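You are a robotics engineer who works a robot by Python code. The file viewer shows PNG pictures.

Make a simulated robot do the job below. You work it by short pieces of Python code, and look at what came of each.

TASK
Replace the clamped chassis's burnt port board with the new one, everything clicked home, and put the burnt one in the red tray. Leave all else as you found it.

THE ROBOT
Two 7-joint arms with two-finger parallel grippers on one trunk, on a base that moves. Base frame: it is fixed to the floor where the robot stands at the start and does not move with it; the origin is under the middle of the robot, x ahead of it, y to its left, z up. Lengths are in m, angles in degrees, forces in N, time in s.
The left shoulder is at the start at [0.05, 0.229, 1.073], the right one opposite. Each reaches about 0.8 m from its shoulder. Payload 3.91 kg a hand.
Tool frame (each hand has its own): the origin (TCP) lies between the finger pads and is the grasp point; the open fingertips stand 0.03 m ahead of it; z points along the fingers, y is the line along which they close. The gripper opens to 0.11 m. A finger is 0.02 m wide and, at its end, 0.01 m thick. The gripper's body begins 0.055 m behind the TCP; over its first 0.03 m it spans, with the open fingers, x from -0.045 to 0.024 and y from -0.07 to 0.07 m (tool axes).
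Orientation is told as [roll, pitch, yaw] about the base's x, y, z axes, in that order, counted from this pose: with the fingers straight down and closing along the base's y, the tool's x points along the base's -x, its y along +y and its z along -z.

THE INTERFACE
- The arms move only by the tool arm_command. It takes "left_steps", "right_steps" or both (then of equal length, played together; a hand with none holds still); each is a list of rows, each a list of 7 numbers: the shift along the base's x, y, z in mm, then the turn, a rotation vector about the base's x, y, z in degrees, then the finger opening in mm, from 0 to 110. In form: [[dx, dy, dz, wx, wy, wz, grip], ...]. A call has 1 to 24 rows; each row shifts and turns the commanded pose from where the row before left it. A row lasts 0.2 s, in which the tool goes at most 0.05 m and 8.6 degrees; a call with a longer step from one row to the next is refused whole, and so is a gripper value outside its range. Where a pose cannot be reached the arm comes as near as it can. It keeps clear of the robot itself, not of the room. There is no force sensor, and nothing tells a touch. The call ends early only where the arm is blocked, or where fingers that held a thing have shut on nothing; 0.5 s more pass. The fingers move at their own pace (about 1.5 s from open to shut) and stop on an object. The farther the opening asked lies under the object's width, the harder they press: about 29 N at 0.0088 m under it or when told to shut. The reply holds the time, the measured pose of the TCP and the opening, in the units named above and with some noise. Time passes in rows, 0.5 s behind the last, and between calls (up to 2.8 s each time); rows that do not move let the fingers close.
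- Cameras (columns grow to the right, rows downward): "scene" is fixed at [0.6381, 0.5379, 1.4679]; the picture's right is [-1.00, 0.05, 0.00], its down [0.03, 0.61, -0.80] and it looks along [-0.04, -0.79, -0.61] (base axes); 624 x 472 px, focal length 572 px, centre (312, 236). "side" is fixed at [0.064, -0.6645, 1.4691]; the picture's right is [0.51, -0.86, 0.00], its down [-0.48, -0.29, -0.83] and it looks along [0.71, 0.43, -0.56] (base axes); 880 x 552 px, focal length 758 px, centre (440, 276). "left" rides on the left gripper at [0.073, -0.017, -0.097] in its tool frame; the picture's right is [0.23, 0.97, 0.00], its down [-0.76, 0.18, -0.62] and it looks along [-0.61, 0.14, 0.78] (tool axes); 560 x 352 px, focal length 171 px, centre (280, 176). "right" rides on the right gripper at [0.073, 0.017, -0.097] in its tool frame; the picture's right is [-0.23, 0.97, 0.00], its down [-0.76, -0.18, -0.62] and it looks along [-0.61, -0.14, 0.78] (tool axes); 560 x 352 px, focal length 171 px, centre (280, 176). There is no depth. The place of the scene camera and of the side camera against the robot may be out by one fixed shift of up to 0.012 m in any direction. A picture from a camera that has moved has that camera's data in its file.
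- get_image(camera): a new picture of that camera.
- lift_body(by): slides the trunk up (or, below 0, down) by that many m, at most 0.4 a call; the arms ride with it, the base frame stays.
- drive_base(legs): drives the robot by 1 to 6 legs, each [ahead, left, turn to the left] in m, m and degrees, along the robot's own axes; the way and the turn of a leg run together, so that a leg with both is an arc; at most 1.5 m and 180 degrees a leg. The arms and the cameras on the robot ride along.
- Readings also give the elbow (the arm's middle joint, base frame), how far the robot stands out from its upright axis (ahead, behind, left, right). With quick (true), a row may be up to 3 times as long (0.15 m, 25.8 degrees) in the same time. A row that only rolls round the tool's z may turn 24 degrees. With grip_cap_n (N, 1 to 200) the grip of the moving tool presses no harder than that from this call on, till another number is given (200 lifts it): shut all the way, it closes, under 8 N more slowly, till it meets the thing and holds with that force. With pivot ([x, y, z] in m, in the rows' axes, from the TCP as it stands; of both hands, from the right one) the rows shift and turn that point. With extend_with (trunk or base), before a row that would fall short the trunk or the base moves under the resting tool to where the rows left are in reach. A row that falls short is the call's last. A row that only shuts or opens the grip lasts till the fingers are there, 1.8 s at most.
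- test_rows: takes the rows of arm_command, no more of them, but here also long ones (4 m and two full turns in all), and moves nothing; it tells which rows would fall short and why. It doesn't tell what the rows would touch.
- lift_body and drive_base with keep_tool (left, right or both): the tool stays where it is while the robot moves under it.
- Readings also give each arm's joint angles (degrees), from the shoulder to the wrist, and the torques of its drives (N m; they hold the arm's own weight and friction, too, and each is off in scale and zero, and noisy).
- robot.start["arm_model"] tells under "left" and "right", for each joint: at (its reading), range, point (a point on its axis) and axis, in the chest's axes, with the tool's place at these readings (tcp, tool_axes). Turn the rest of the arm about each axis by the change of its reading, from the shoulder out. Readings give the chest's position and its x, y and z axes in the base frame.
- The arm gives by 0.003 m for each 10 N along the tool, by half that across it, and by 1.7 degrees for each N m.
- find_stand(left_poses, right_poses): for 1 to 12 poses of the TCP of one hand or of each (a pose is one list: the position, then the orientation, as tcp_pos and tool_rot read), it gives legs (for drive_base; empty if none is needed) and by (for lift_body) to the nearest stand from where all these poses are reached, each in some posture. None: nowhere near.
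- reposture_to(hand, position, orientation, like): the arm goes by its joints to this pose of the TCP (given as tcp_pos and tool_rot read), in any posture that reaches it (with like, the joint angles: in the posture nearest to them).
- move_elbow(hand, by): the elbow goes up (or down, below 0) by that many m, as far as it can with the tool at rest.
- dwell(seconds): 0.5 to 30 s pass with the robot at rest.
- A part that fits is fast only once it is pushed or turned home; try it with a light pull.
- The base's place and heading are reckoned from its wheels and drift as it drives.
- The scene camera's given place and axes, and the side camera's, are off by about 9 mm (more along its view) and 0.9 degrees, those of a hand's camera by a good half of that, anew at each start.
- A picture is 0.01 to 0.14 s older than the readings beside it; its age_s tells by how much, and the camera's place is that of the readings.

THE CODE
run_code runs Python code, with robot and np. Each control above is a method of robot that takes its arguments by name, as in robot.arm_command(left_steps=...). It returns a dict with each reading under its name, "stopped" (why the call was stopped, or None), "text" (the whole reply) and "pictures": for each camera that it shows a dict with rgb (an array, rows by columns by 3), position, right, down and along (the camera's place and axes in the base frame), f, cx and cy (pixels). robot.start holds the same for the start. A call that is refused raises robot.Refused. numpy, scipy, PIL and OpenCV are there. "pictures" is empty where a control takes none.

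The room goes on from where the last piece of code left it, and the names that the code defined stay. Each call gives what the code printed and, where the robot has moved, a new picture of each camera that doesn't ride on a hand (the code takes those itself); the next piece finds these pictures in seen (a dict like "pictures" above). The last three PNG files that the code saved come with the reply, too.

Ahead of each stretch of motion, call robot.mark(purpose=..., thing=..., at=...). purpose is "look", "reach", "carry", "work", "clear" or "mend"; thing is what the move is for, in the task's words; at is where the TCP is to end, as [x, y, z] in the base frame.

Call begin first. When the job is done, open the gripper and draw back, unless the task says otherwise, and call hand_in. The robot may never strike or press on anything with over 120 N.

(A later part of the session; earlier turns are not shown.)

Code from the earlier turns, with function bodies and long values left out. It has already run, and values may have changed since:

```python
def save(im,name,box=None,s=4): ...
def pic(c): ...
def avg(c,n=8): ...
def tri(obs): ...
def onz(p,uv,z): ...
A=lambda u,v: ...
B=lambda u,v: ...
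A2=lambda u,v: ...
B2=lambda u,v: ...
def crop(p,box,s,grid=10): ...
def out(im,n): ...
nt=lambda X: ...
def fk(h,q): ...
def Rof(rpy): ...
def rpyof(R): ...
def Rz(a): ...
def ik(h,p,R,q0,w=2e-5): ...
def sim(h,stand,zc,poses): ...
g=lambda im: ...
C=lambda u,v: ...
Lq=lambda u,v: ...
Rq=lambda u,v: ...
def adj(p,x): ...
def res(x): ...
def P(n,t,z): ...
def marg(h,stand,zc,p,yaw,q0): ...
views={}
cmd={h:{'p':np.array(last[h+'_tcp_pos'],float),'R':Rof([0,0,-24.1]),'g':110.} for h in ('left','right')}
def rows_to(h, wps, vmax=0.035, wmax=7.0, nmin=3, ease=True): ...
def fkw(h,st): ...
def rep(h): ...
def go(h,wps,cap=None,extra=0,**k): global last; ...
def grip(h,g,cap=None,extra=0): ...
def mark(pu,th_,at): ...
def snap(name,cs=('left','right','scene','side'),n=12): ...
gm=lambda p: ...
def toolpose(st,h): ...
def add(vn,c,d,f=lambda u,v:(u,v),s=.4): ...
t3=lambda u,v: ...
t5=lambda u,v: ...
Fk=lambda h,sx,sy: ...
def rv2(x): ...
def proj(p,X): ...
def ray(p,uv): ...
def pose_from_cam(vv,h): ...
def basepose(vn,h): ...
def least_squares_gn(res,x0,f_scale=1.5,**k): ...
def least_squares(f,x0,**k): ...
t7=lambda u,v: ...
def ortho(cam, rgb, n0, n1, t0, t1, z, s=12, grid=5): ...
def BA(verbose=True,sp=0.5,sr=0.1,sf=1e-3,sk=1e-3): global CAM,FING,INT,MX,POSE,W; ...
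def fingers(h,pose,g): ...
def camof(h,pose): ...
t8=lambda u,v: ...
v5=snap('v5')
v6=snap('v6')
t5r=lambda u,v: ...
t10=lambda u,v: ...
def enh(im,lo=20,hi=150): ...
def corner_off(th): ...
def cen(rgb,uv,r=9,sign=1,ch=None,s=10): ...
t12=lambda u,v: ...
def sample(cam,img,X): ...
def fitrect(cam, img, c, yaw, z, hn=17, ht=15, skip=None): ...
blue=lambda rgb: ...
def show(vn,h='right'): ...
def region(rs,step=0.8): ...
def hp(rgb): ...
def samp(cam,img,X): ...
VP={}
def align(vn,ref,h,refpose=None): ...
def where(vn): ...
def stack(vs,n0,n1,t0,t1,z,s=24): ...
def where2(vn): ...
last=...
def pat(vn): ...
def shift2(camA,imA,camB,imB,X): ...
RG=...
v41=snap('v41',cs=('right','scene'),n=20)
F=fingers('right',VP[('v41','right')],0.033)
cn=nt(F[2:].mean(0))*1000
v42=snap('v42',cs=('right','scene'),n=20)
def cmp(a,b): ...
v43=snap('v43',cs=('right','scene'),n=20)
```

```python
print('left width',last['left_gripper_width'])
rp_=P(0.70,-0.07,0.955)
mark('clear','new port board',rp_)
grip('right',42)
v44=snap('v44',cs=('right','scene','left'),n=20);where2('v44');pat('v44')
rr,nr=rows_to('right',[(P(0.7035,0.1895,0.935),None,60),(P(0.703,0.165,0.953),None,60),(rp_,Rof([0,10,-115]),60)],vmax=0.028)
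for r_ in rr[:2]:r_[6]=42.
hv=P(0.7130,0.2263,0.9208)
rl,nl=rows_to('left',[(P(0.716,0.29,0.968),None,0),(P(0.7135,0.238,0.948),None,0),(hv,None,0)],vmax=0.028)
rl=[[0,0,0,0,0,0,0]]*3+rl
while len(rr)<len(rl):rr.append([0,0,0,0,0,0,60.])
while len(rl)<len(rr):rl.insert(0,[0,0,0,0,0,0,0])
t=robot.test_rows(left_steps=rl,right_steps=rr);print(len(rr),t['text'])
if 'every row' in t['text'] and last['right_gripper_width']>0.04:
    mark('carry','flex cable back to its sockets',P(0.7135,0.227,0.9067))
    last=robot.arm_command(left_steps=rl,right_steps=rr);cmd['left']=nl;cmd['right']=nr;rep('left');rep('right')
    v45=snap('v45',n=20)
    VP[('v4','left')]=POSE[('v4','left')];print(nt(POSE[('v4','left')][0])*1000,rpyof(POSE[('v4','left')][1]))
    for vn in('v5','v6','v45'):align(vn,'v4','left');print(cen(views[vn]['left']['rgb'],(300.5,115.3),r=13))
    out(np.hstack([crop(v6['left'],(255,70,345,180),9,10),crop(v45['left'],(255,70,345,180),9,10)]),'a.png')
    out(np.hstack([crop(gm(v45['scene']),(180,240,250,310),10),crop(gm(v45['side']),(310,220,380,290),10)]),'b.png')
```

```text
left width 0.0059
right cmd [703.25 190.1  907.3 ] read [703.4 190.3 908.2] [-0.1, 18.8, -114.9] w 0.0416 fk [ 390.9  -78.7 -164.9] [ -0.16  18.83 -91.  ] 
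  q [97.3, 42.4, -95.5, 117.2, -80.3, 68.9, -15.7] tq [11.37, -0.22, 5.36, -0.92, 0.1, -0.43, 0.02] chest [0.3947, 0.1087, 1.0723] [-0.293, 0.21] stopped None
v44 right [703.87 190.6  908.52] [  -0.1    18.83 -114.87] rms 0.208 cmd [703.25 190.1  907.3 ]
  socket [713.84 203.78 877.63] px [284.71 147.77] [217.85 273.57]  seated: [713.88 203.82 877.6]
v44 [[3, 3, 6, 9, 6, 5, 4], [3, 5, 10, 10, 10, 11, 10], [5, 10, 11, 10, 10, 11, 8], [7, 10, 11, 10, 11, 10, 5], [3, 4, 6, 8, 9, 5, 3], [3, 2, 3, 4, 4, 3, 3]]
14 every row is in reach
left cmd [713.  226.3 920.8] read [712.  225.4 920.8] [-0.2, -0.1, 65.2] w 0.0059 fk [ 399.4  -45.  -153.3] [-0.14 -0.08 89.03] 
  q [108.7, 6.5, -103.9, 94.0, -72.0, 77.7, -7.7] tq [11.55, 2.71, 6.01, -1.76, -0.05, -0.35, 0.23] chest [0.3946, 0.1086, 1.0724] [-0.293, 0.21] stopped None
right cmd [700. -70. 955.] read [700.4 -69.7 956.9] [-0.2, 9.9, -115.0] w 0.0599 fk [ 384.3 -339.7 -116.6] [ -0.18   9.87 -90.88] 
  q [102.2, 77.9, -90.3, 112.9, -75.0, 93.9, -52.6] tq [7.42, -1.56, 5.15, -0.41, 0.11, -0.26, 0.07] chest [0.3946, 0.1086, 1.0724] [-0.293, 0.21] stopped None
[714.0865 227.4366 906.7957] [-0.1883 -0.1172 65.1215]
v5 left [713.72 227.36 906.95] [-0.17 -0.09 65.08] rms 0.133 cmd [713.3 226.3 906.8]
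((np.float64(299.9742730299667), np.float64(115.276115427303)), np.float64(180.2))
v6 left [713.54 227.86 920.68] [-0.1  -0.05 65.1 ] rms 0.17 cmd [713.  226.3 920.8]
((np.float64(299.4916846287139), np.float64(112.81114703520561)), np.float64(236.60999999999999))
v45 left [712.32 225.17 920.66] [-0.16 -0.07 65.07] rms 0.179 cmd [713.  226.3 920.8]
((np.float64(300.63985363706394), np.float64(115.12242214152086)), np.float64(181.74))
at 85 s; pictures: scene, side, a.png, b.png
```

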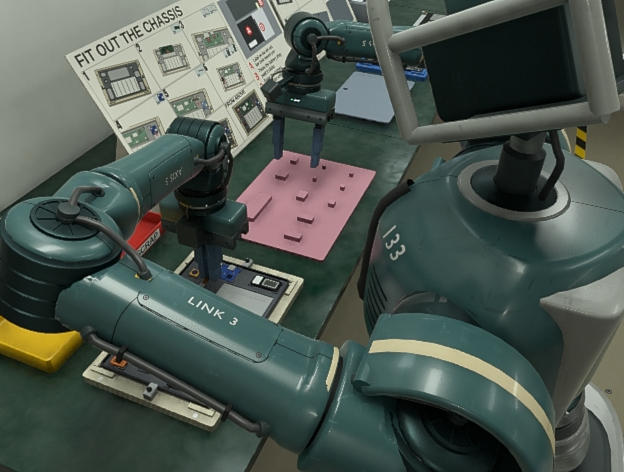

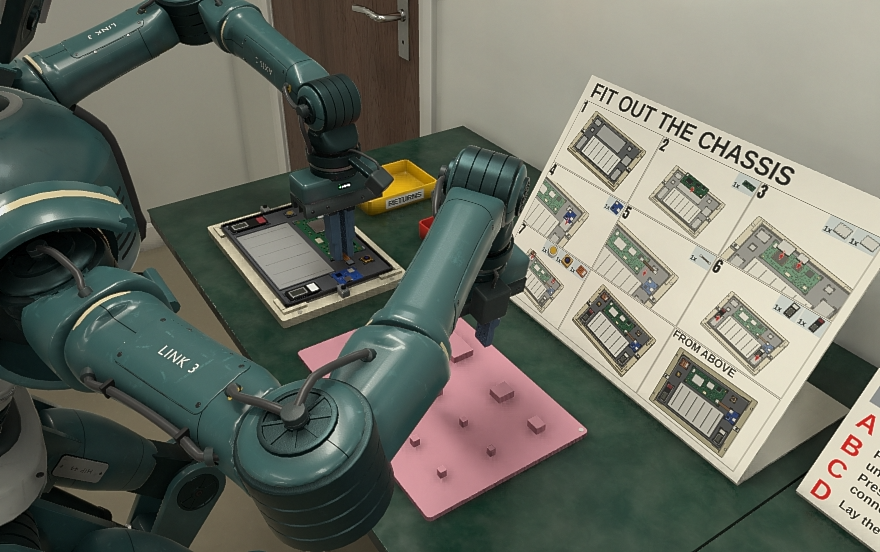

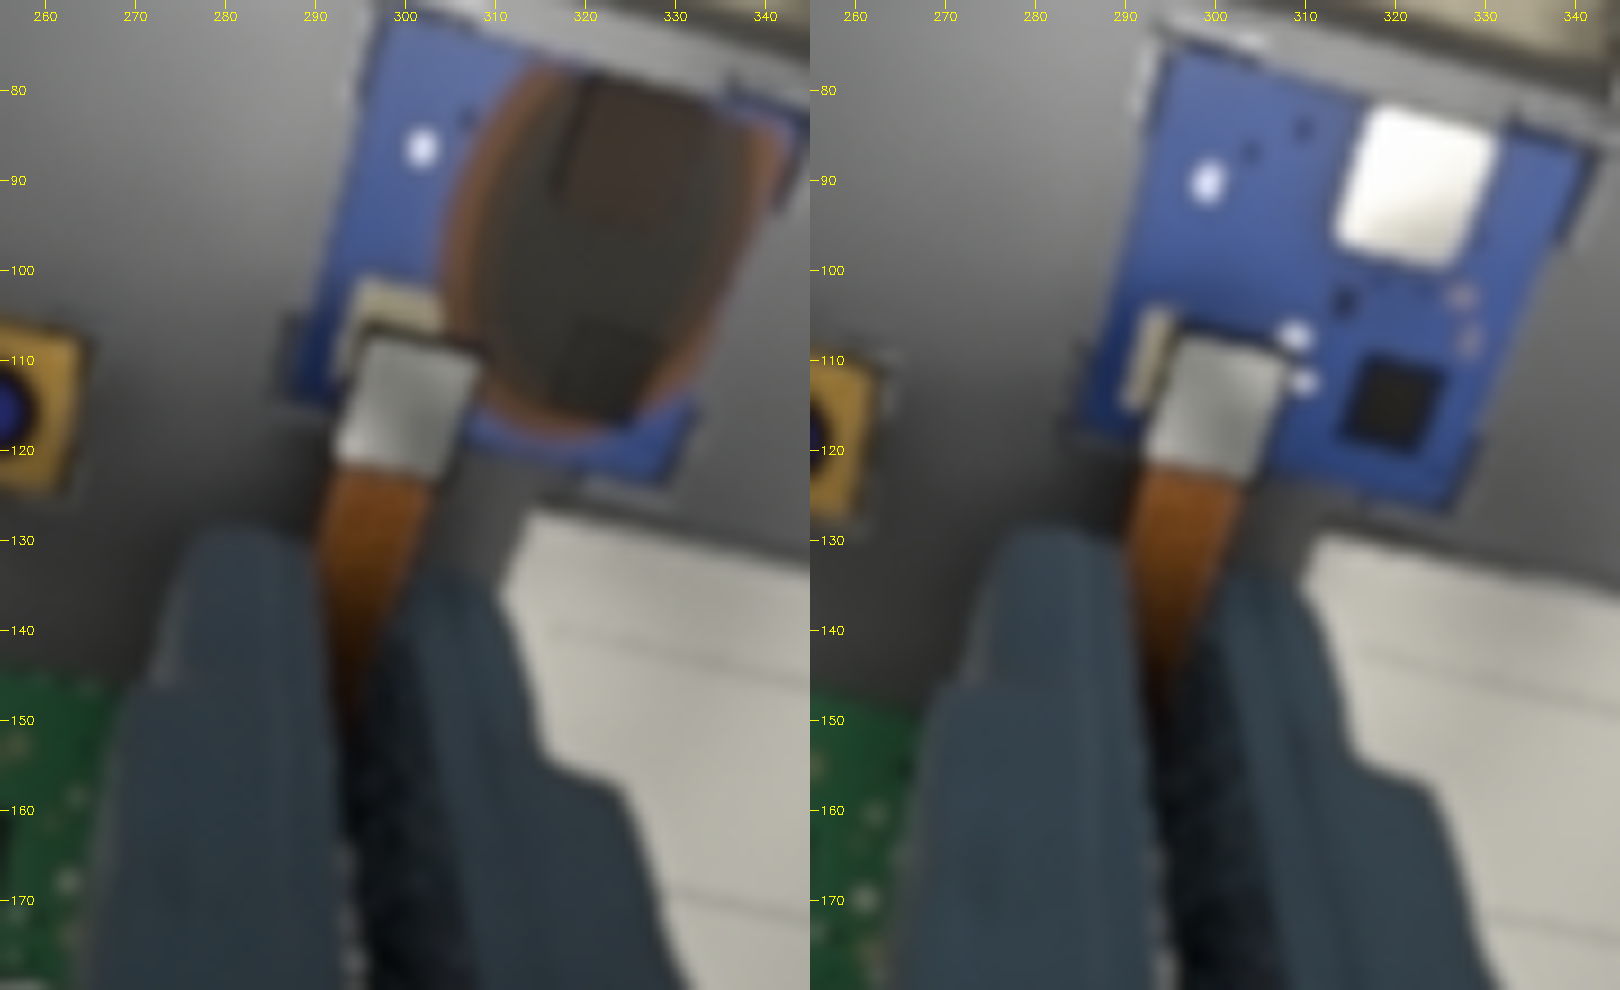

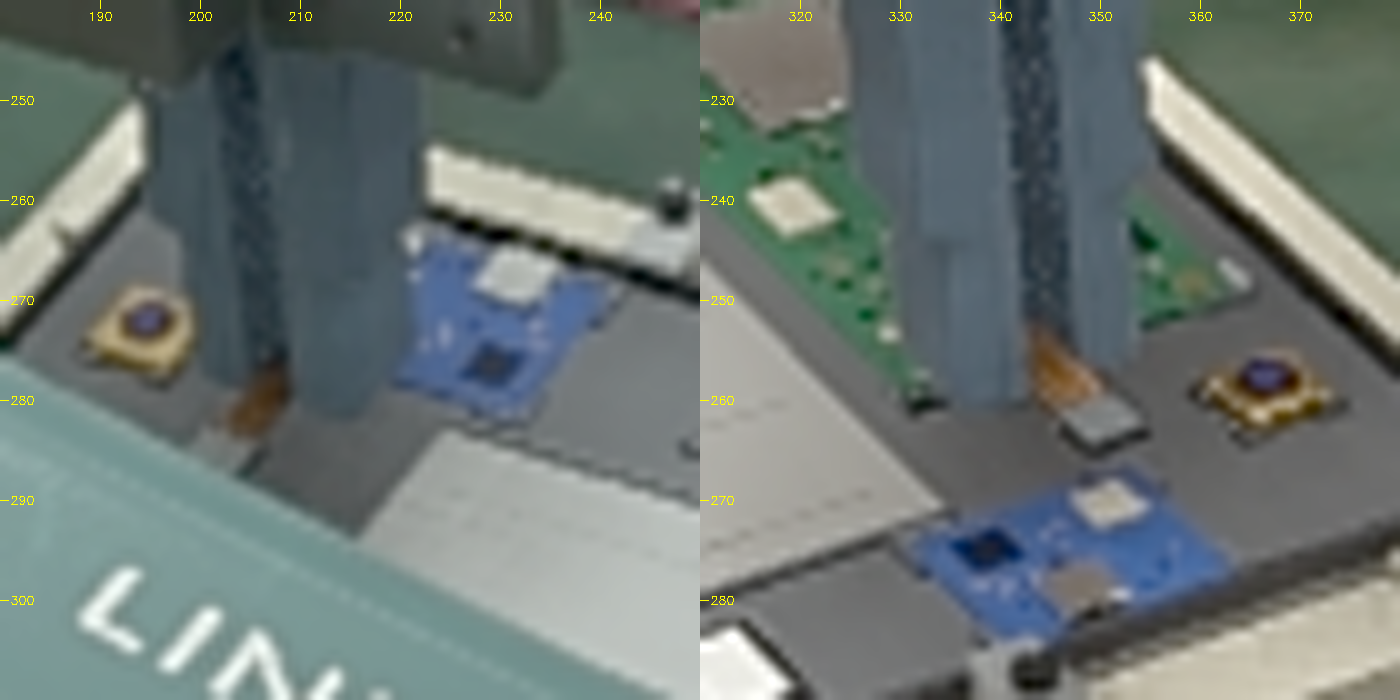

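```python
home=VP[('v5','left')][0]
d=home+[0,0,0.0035]-VP[('v45','left')][0]
go('left',[(cmd['left']['p']+d-P(0.0002,0.0003,0),None,0)],vmax=0.004)
v46=snap('v46',cs=('left','scene','side'),n=20);p_=align('v46','v5','left')[0];print('offset',nt(p_-home)*1000)
```

```text
left cmd [714.1957 228.1886 910.5827] read [714.2 225.6 911.5] [-0.2, -0.1, 65.2] w 0.0059 fk [ 401.8  -43.2 -162.8] [-0.21 -0.13 89.15] 
  q [107.8, 6.6, -104.7, 94.0, -73.0, 76.9, -7.7] tq [12.22, 2.54, 6.35, -1.91, 0.05, -0.2, 0.24] chest [0.3947, 0.1087, 1.0724] [-0.293, 0.21] stopped None
v46 left [713.88 226.78 910.84] [-0.14 -0.07 65.08] rms 0.14 cmd [714.2  228.19 910.58]
offset [ 0.1568 -0.58    3.8955]
at 87 s; pictures: scene, side
```

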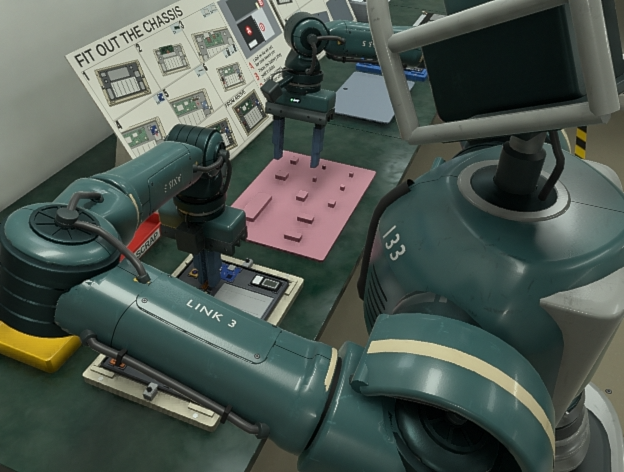

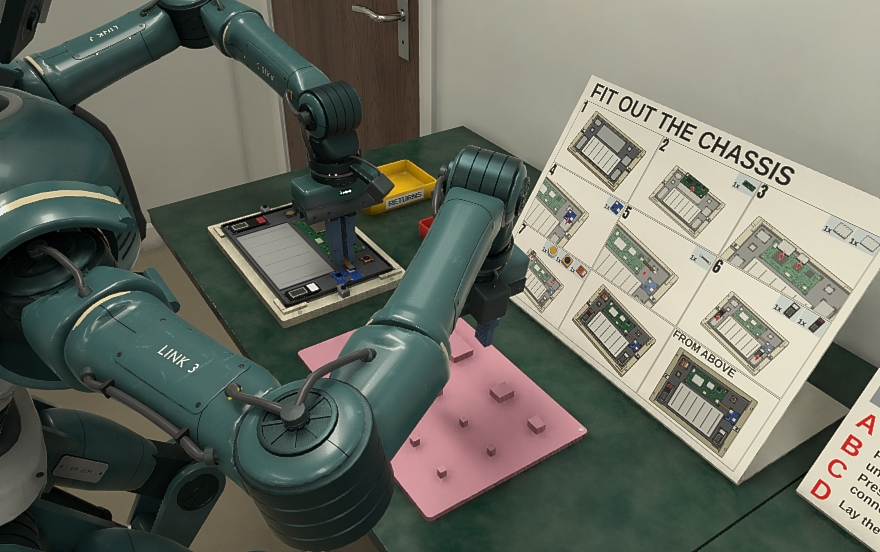

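```python
p0=cmd['left']['p']
go('left',[(p0+P(-0.00015,0.0006,-0.0008),None,0),(p0+P(-0.00015,0.0006,-0.0026),None,0)],vmax=0.001,ease=False)
v47=snap('v47',cs=('left','scene','side'),n=20);p_=align('v47','v5','left')[0];print('offset',nt(p_-home)*1000)
out(np.hstack([crop(v5['left'],(255,70,345,180),9,10),crop(v47['left'],(255,70,345,180),9,10)]),'a.png')
```

```text
left cmd [714.0457 228.7886 907.9827] read [714.7 227.1 908.8] [-0.2, -0.1, 65.2] w 0.0059 fk [ 402.   -41.7 -163.5] [-0.26 -0.06 89.18] 
  q [108.5, 6.7, -105.6, 94.3, -72.4, 76.0, -7.9] tq [11.18, 2.09, 5.93, -2.25, -0.1, -0.18, 0.28] chest [0.3945, 0.1086, 1.0723] [-0.293, 0.21] stopped None
v47 left [713.92 228.13 909.88] [-0.16 -0.06 65.08] rms 0.138 cmd [714.05 228.79 907.98]
offset [0.1992 0.7772 2.9288]
at 87 s; pictures: scene, side, a.png
```

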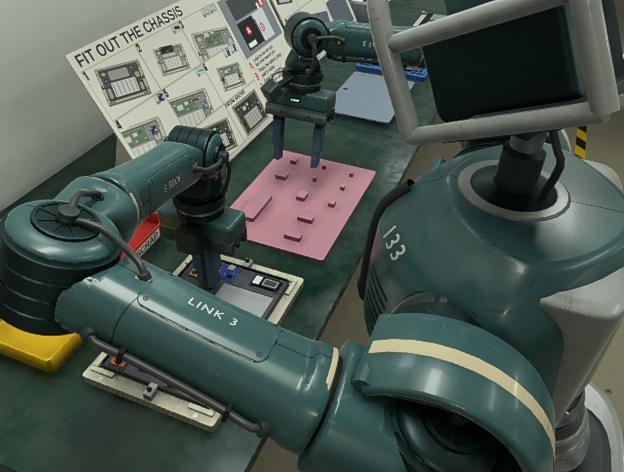

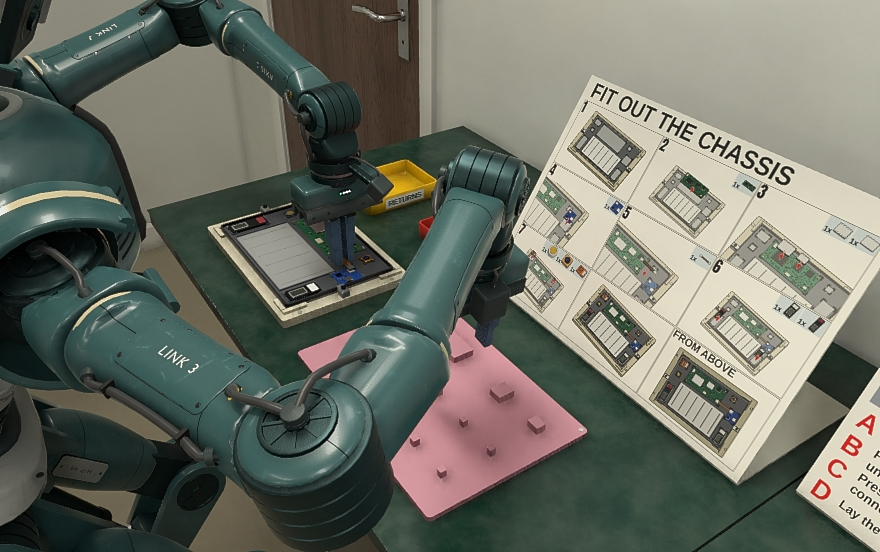

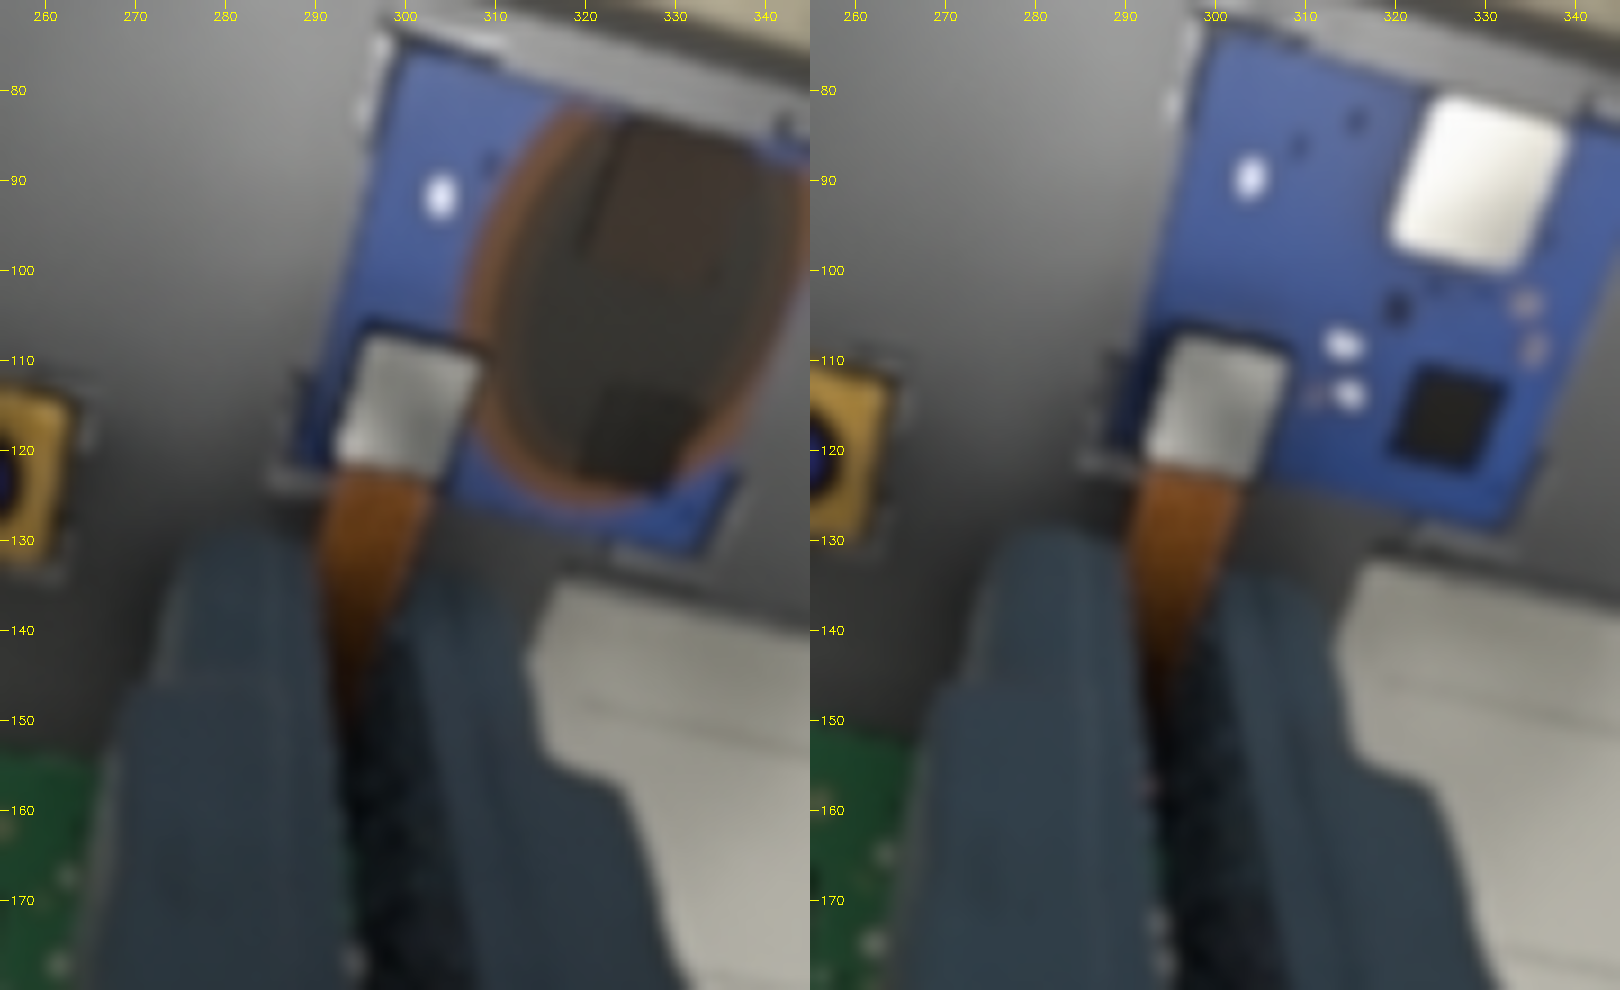

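```python
p0=cmd['left']['p']
go('left',[(p0+P(-0.00015,-0.0007,0.0),None,0)],nmin=2,ease=False)
v48=snap('v48',cs=('left','scene','side'),n=20);p_=align('v48','v5','left')[0];print('offset',nt(p_-home)*1000)
out(np.hstack([crop(v5['left'],(255,70,345,180),9,10),crop(v48['left'],(255,70,345,180),9,10)]),'a.png')
```

```text
left cmd [713.8957 228.0886 907.9827] read [712.9 227.  908.9] [-0.2, -0.1, 65.2] w 0.0059 fk [ 400.9  -42.1 -163.8] [-0.24 -0.12 89.2 ] 
  q [108.5, 6.6, -105.6, 94.4, -72.4, 76.0, -7.7] tq [11.96, 2.12, 6.17, -1.73, 0.02, -0.26, 0.23] chest [0.3947, 0.1086, 1.0723] [-0.293, 0.21] stopped None
v48 left [713.17 227.84 909.49] [-0.14 -0.05 65.11] rms 0.149 cmd [713.9  228.09 907.98]
offset [-0.5496  0.4839  2.5457]
at 88 s; pictures: scene, side, a.png
```

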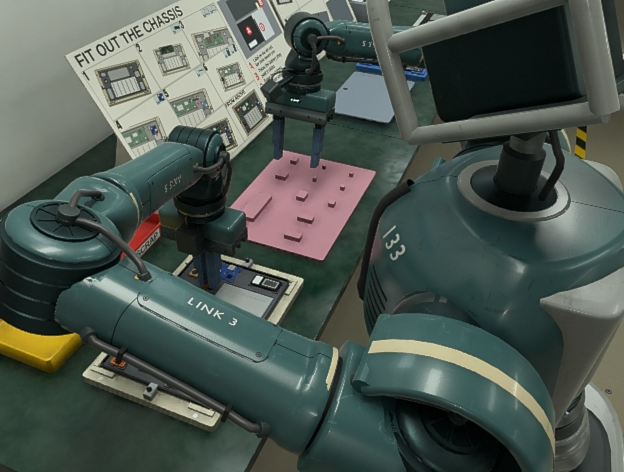

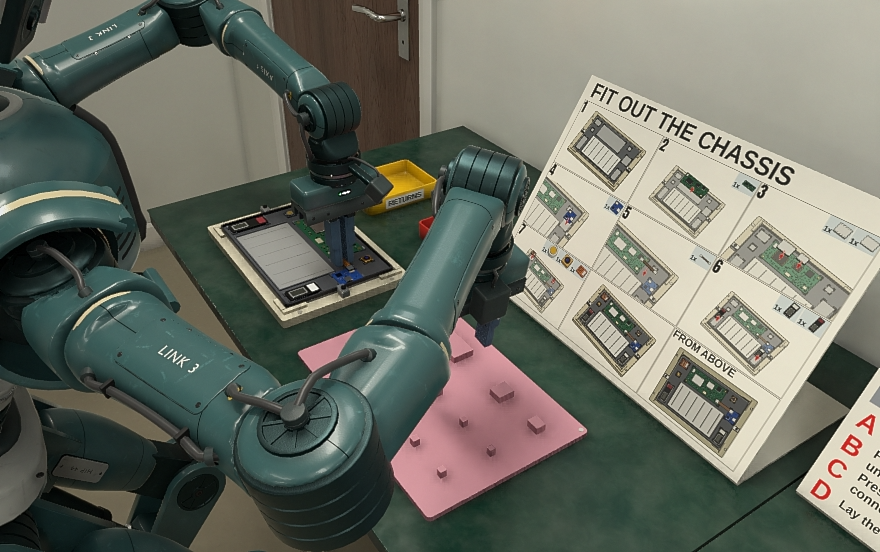

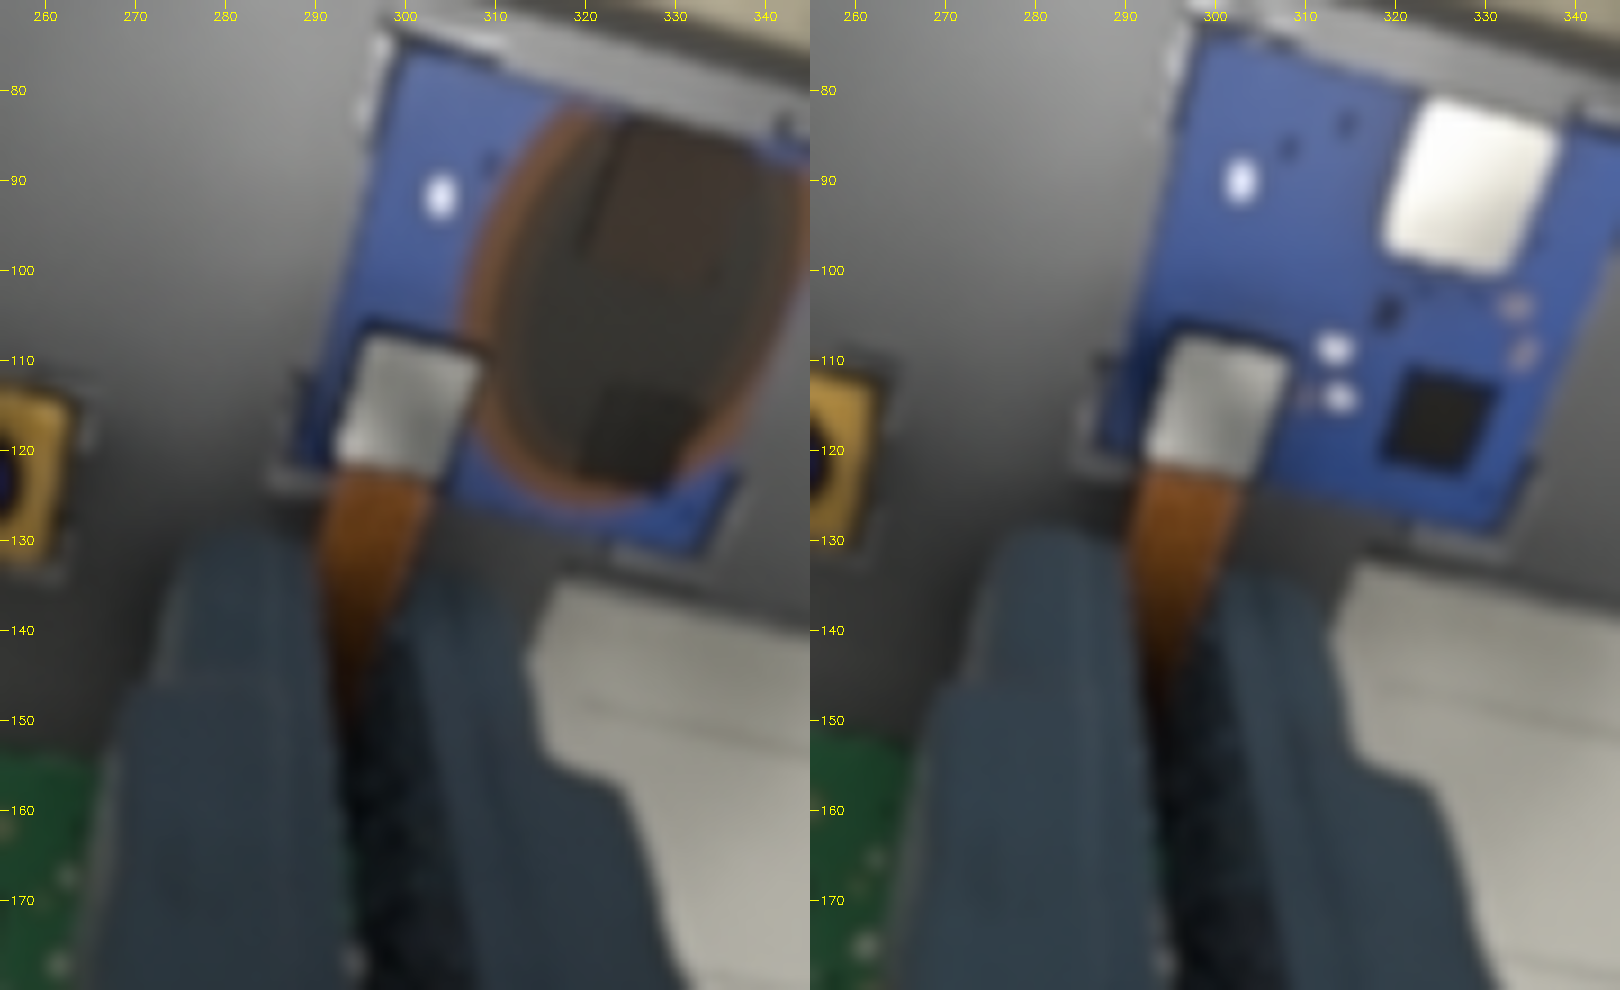

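```python
p0=cmd['left']['p']
go('left',[(p0+P(0.0003,-0.0004,-0.0017),None,0)],nmin=3,ease=False)
v49=snap('v49',cs=('left','scene','side'),n=20);p_=align('v49','v5','left')[0];print('offset',nt(p_-home)*1000)
out(np.hstack([crop(v5['left'],(255,70,345,180),9,10),crop(v49['left'],(255,70,345,180),9,10)]),'a.png')
```

```text
left cmd [714.1957 227.6886 906.2827] read [713.7 226.2 907.5] [-0.2, -0.1, 65.2] w 0.0059 fk [ 401.4  -43.  -166. ] [-0.11 -0.11 89.19] 
  q [108.2, 6.4, -105.7, 94.1, -72.5, 75.9, -7.8] tq [11.16, 1.6, 5.82, -2.05, 0.02, -0.25, 0.23] chest [0.3946, 0.1087, 1.0724] [-0.293, 0.21] stopped None
v49 left [713.6  226.86 907.89] [-0.17 -0.09 65.09] rms 0.098 cmd [714.2  227.69 906.28]
offset [-0.1203 -0.5     0.9461]
at 89 s; pictures: scene, side, a.png
```

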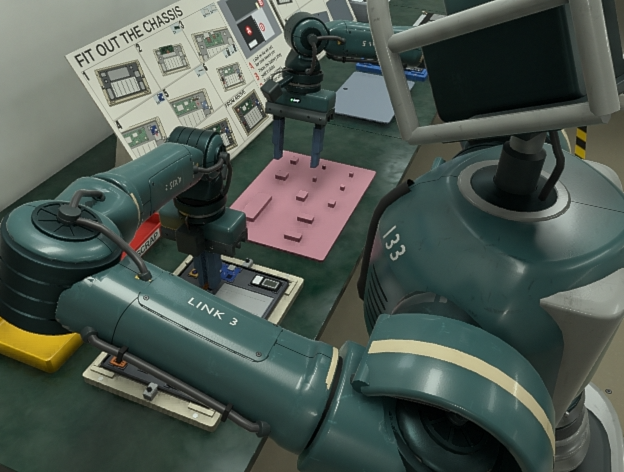

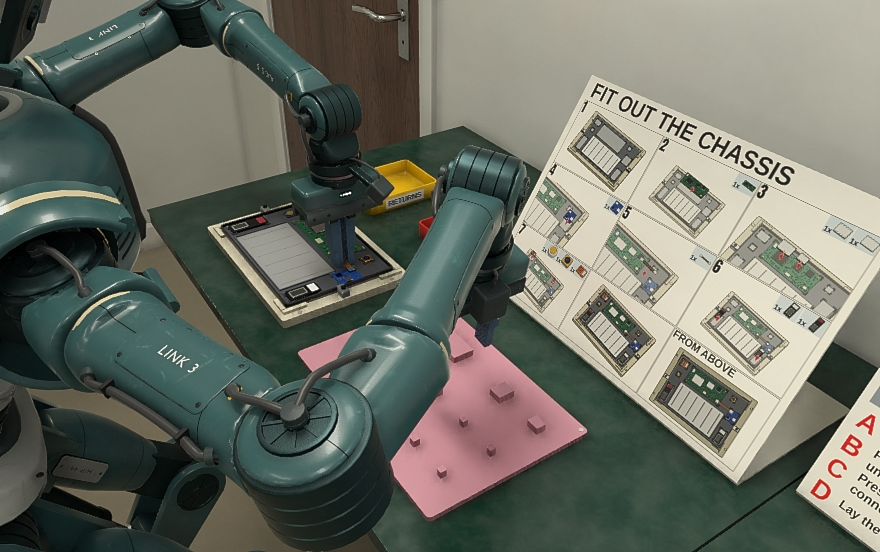

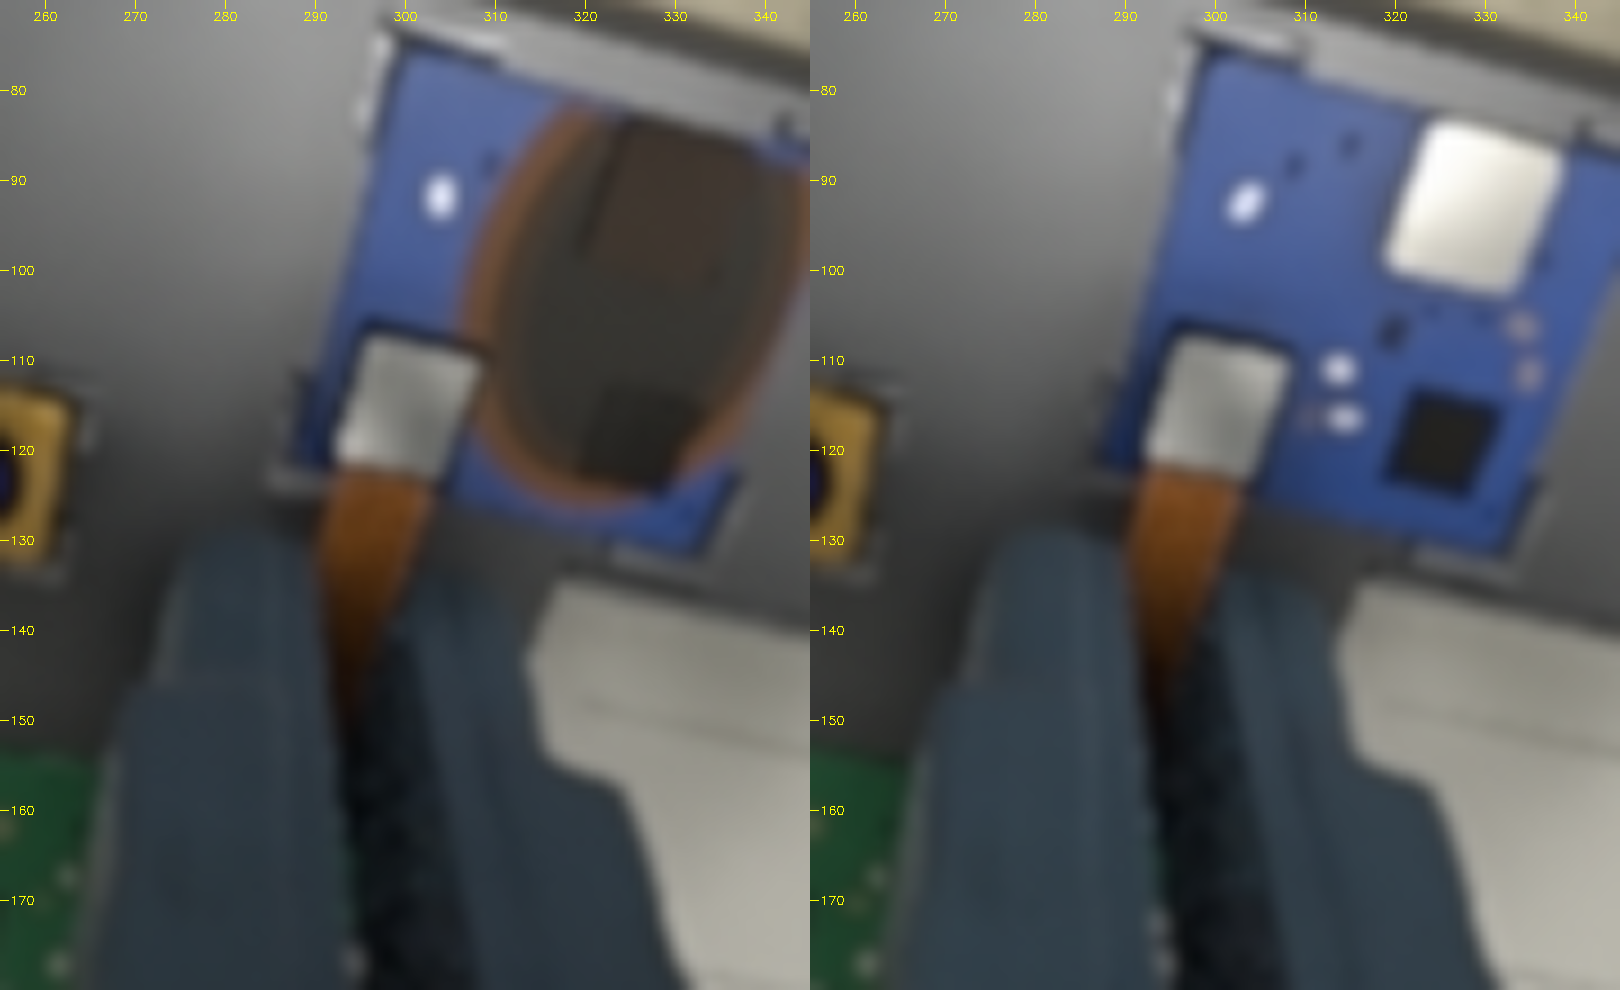

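```python
p0=cmd['left']['p']
mark('work','flex cable',home)
go('left',[(p0+P(0.0001,0.00035,-0.0004),None,0),(p0+P(0.0001,0.00035,-0.0040),None,0)],vmax=0.0008,ease=False)
v50=snap('v50',cs=('left','scene','side'),n=20);p_=align('v50','v5','left')[0];print('offset',nt(p_-home)*1000)
out(np.hstack([crop(v5['left'],(255,70,345,180),9,10),crop(v50['left'],(255,70,345,180),9,10)]),'a.png')
out(np.hstack([crop(gm(v5['side']),(320,235,375,290),14),crop(gm(v50['side']),(320,235,375,290),14)]),'b.png')
```

```text
left cmd [714.2957 228.0386 902.2827] read [713.2 227.  906.5] [-0.4, 0.1, 65.1] w 0.0059 fk [ 401.8  -42.3 -167.3] [-0.34  0.03 89.13] 
  q [108.1, 6.6, -105.8, 94.4, -72.9, 75.6, -7.7] tq [8.36, 1.91, 2.86, -0.86, -0.05, -0.18, 0.22] chest [0.3943, 0.1088, 1.0724] [-0.293, 0.21] stopped None
v50 left [713.61 227.43 906.84] [-0.35  0.09 65.08] rms 0.07 cmd [714.3  228.04 902.28]
offset [-0.1067  0.0704 -0.1084]
at 90 s; pictures: scene, side, a.png, b.png
```

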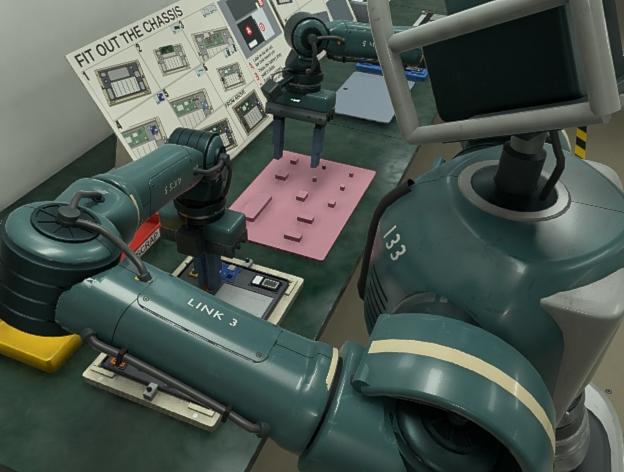

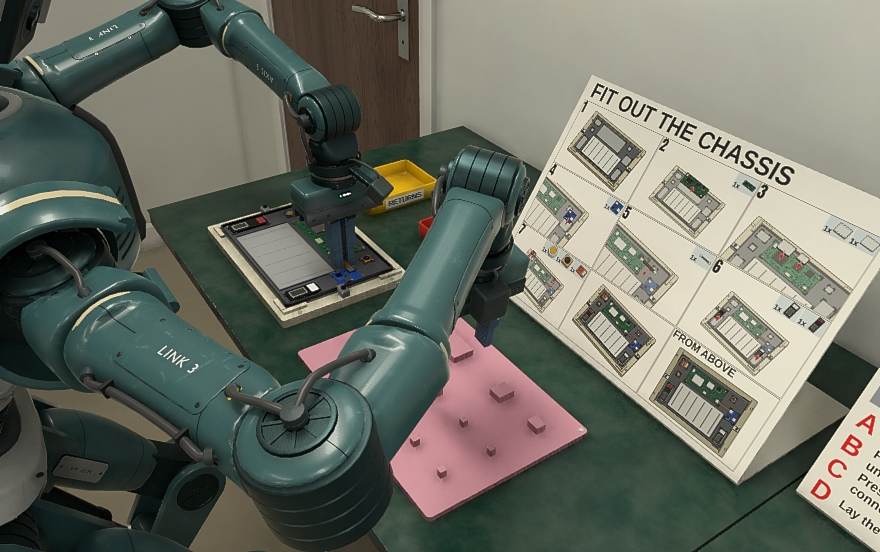

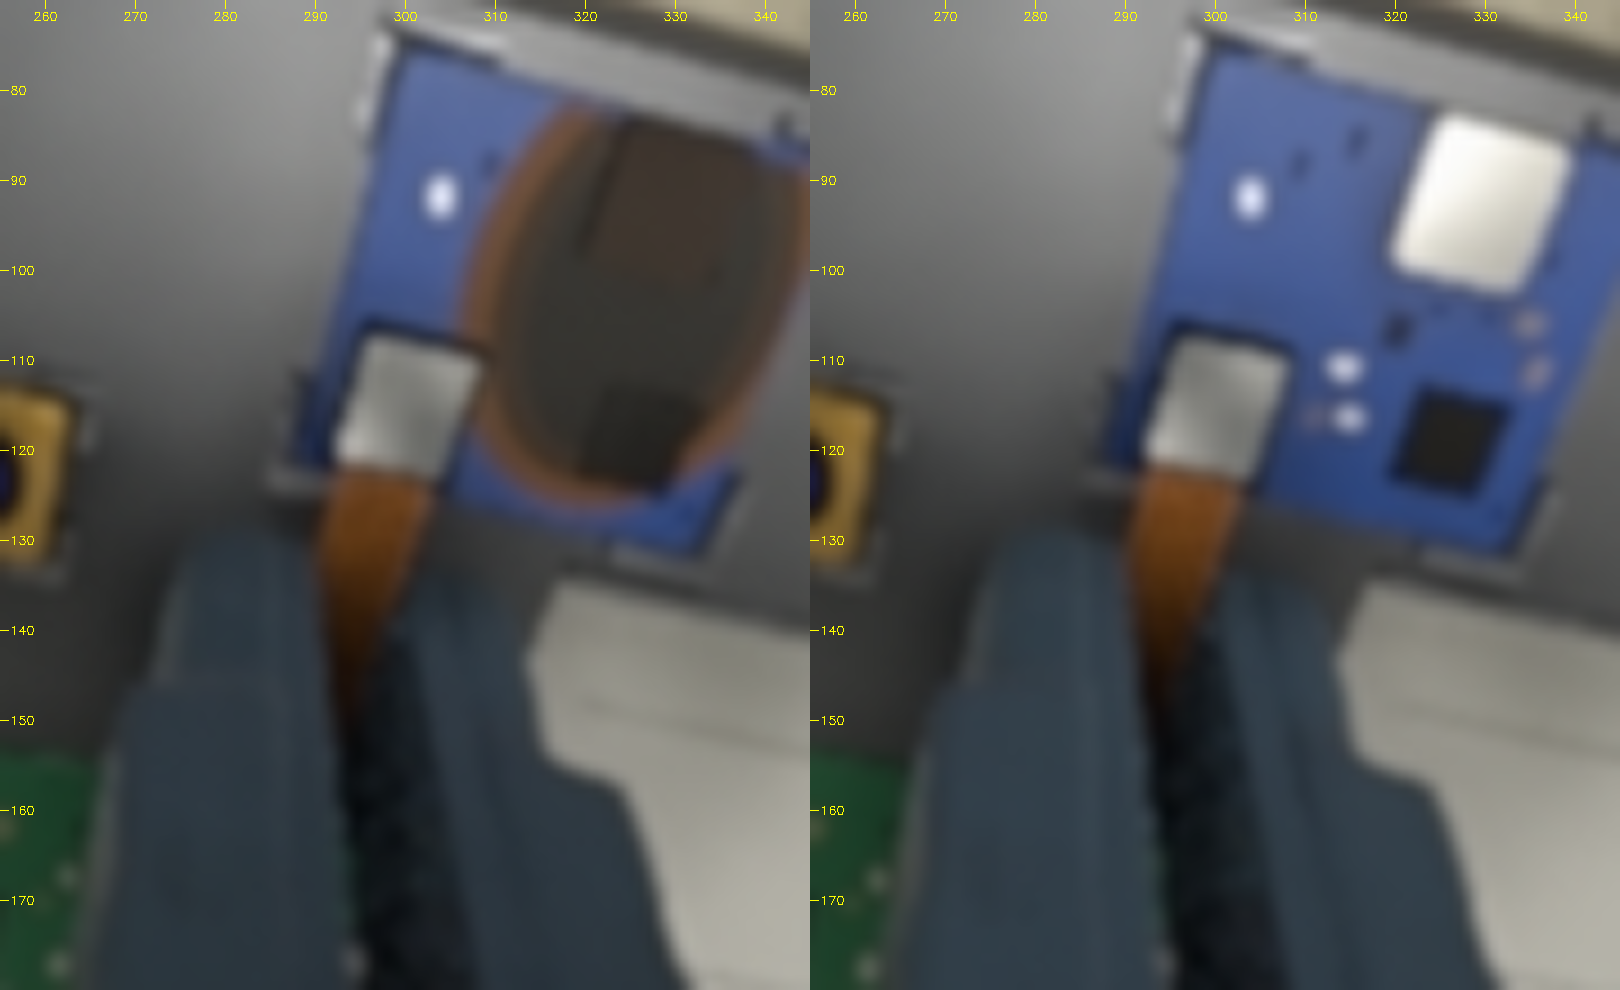

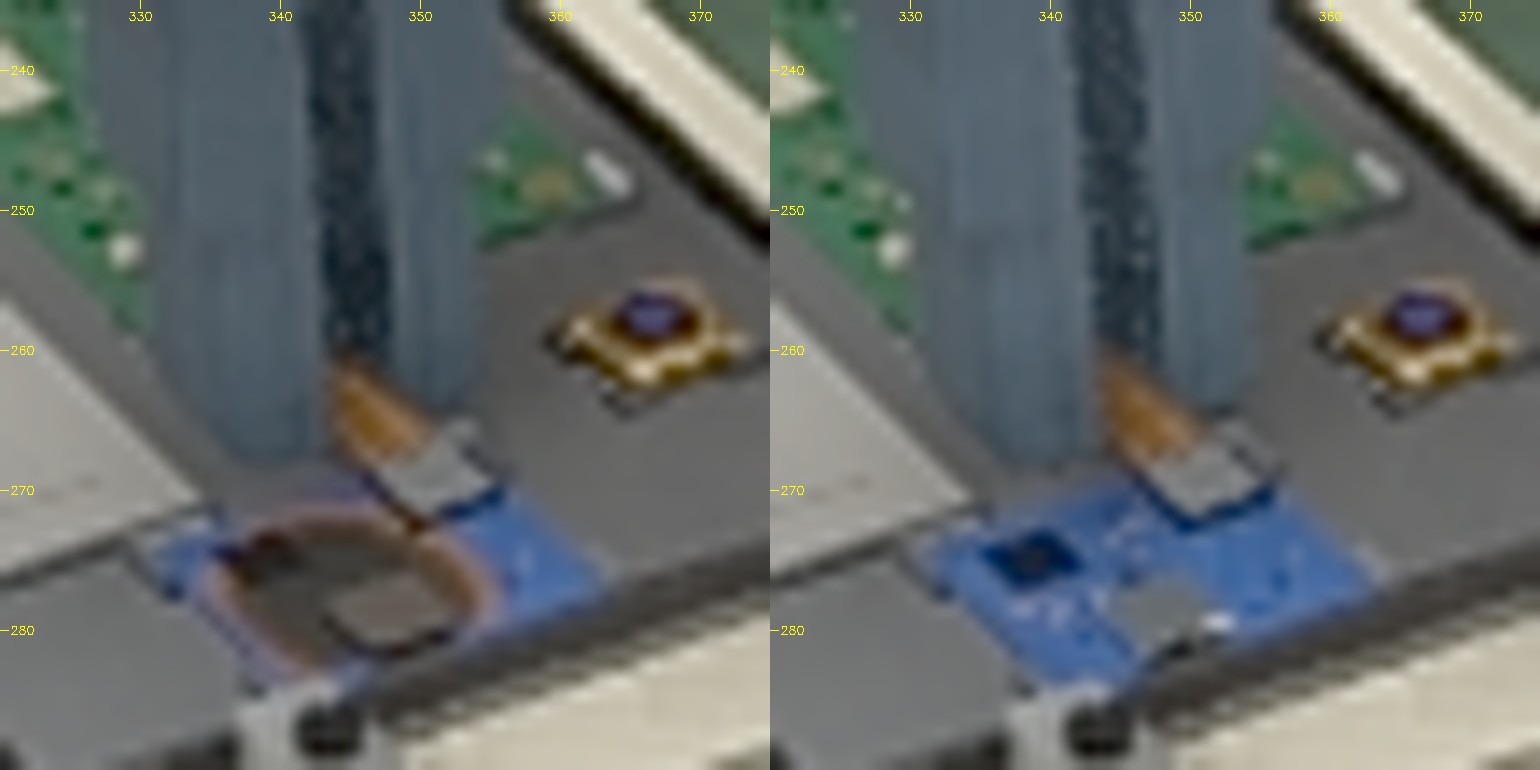

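```python
p0=cmd['left']['p'].copy()
mark('work','flex cable (light pull check)',home)
for i,z in enumerate((0.9058,0.9064,0.9069)):
    go('left',[(np.r_[p0[:2],z],None,0)],vmax=0.001,nmin=2,ease=False)
    vn='v51_%d'%i;vv=snap(vn,cs=('left','scene','side'),n=20);p_=align(vn,'v5','left')[0];print('offset',nt(p_-home)*1000)
    tq=last['left_joint torques'];pull=((tq[0]-11.7)/0.33+(tq[2]-6.15)/0.3)/2;print('pull N',pull)
    if p_[2]-home[2]>0.0003 or pull>1.8:break
out(np.hstack([crop(gm(v50['side']),(320,235,375,290),14),crop(gm(vv['side']),(320,235,375,290),14)]),'b.png')
```

```text
left cmd [714.2957 228.0386 905.8   ] read [713.2 226.9 906.6] [-0.1, 0.0, 65.1] w 0.0059 fk [ 401.7  -42.8 -166.6] [-0.19 -0.03 89.14] 
  q [108.1, 6.5, -105.7, 94.2, -72.7, 75.8, -7.8] tq [11.81, 2.63, 6.97, -1.77, 0.08, -0.09, 0.13] chest [0.3946, 0.1087, 1.0723] [-0.293, 0.21] stopped None
v51_0 left [713.76 227.34 906.81] [-0.13 -0.02 65.1 ] rms 0.075 cmd [714.3  228.04 905.8 ]
offset [ 0.0364 -0.0209 -0.1336]
pull N 1.5333333333333343
left cmd [714.2957 228.0386 906.4   ] read [713.2 226.9 906.7] [-0.1, 0.0, 65.1] w 0.0059 fk [ 401.7  -42.8 -166.6] [-0.19 -0.03 89.14] 
  q [108.1, 6.5, -105.7, 94.2, -72.7, 75.8, -7.8] tq [11.62, 2.63, 6.14, -2.05, 0.03, -0.26, 0.2] chest [0.3947, 0.1087, 1.0723] [-0.293, 0.21] stopped None
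v51_1 left [713.76 227.34 906.86] [-0.13 -0.02 65.08] rms 0.072 cmd [714.3  228.04 906.4 ]
offset [ 0.0388 -0.0176 -0.0873]
pull N -0.1378787878787891
left cmd [714.2957 228.0386 906.9   ] read [713.2 226.9 906.8] [-0.1, 0.0, 65.1] w 0.0059 fk [ 401.6  -42.4 -166.6] [-0.18 -0.13 89.14] 
  q [108.1, 6.5, -105.7, 94.2, -72.7, 75.9, -7.8] tq [12.84, 3.08, 7.28, -1.56, 0.16, -0.08, 0.18] chest [0.3947, 0.1086, 1.0723] [-0.293, 0.21] stopped None
v51_2 left [713.76 227.34 906.92] [-0.12 -0.03 65.08] rms 0.065 cmd [714.3  228.04 906.9 ]
offset [ 0.0355 -0.0158 -0.0228]
pull N 3.6106060606060613
at 92 s; pictures: scene, side, b.png
```

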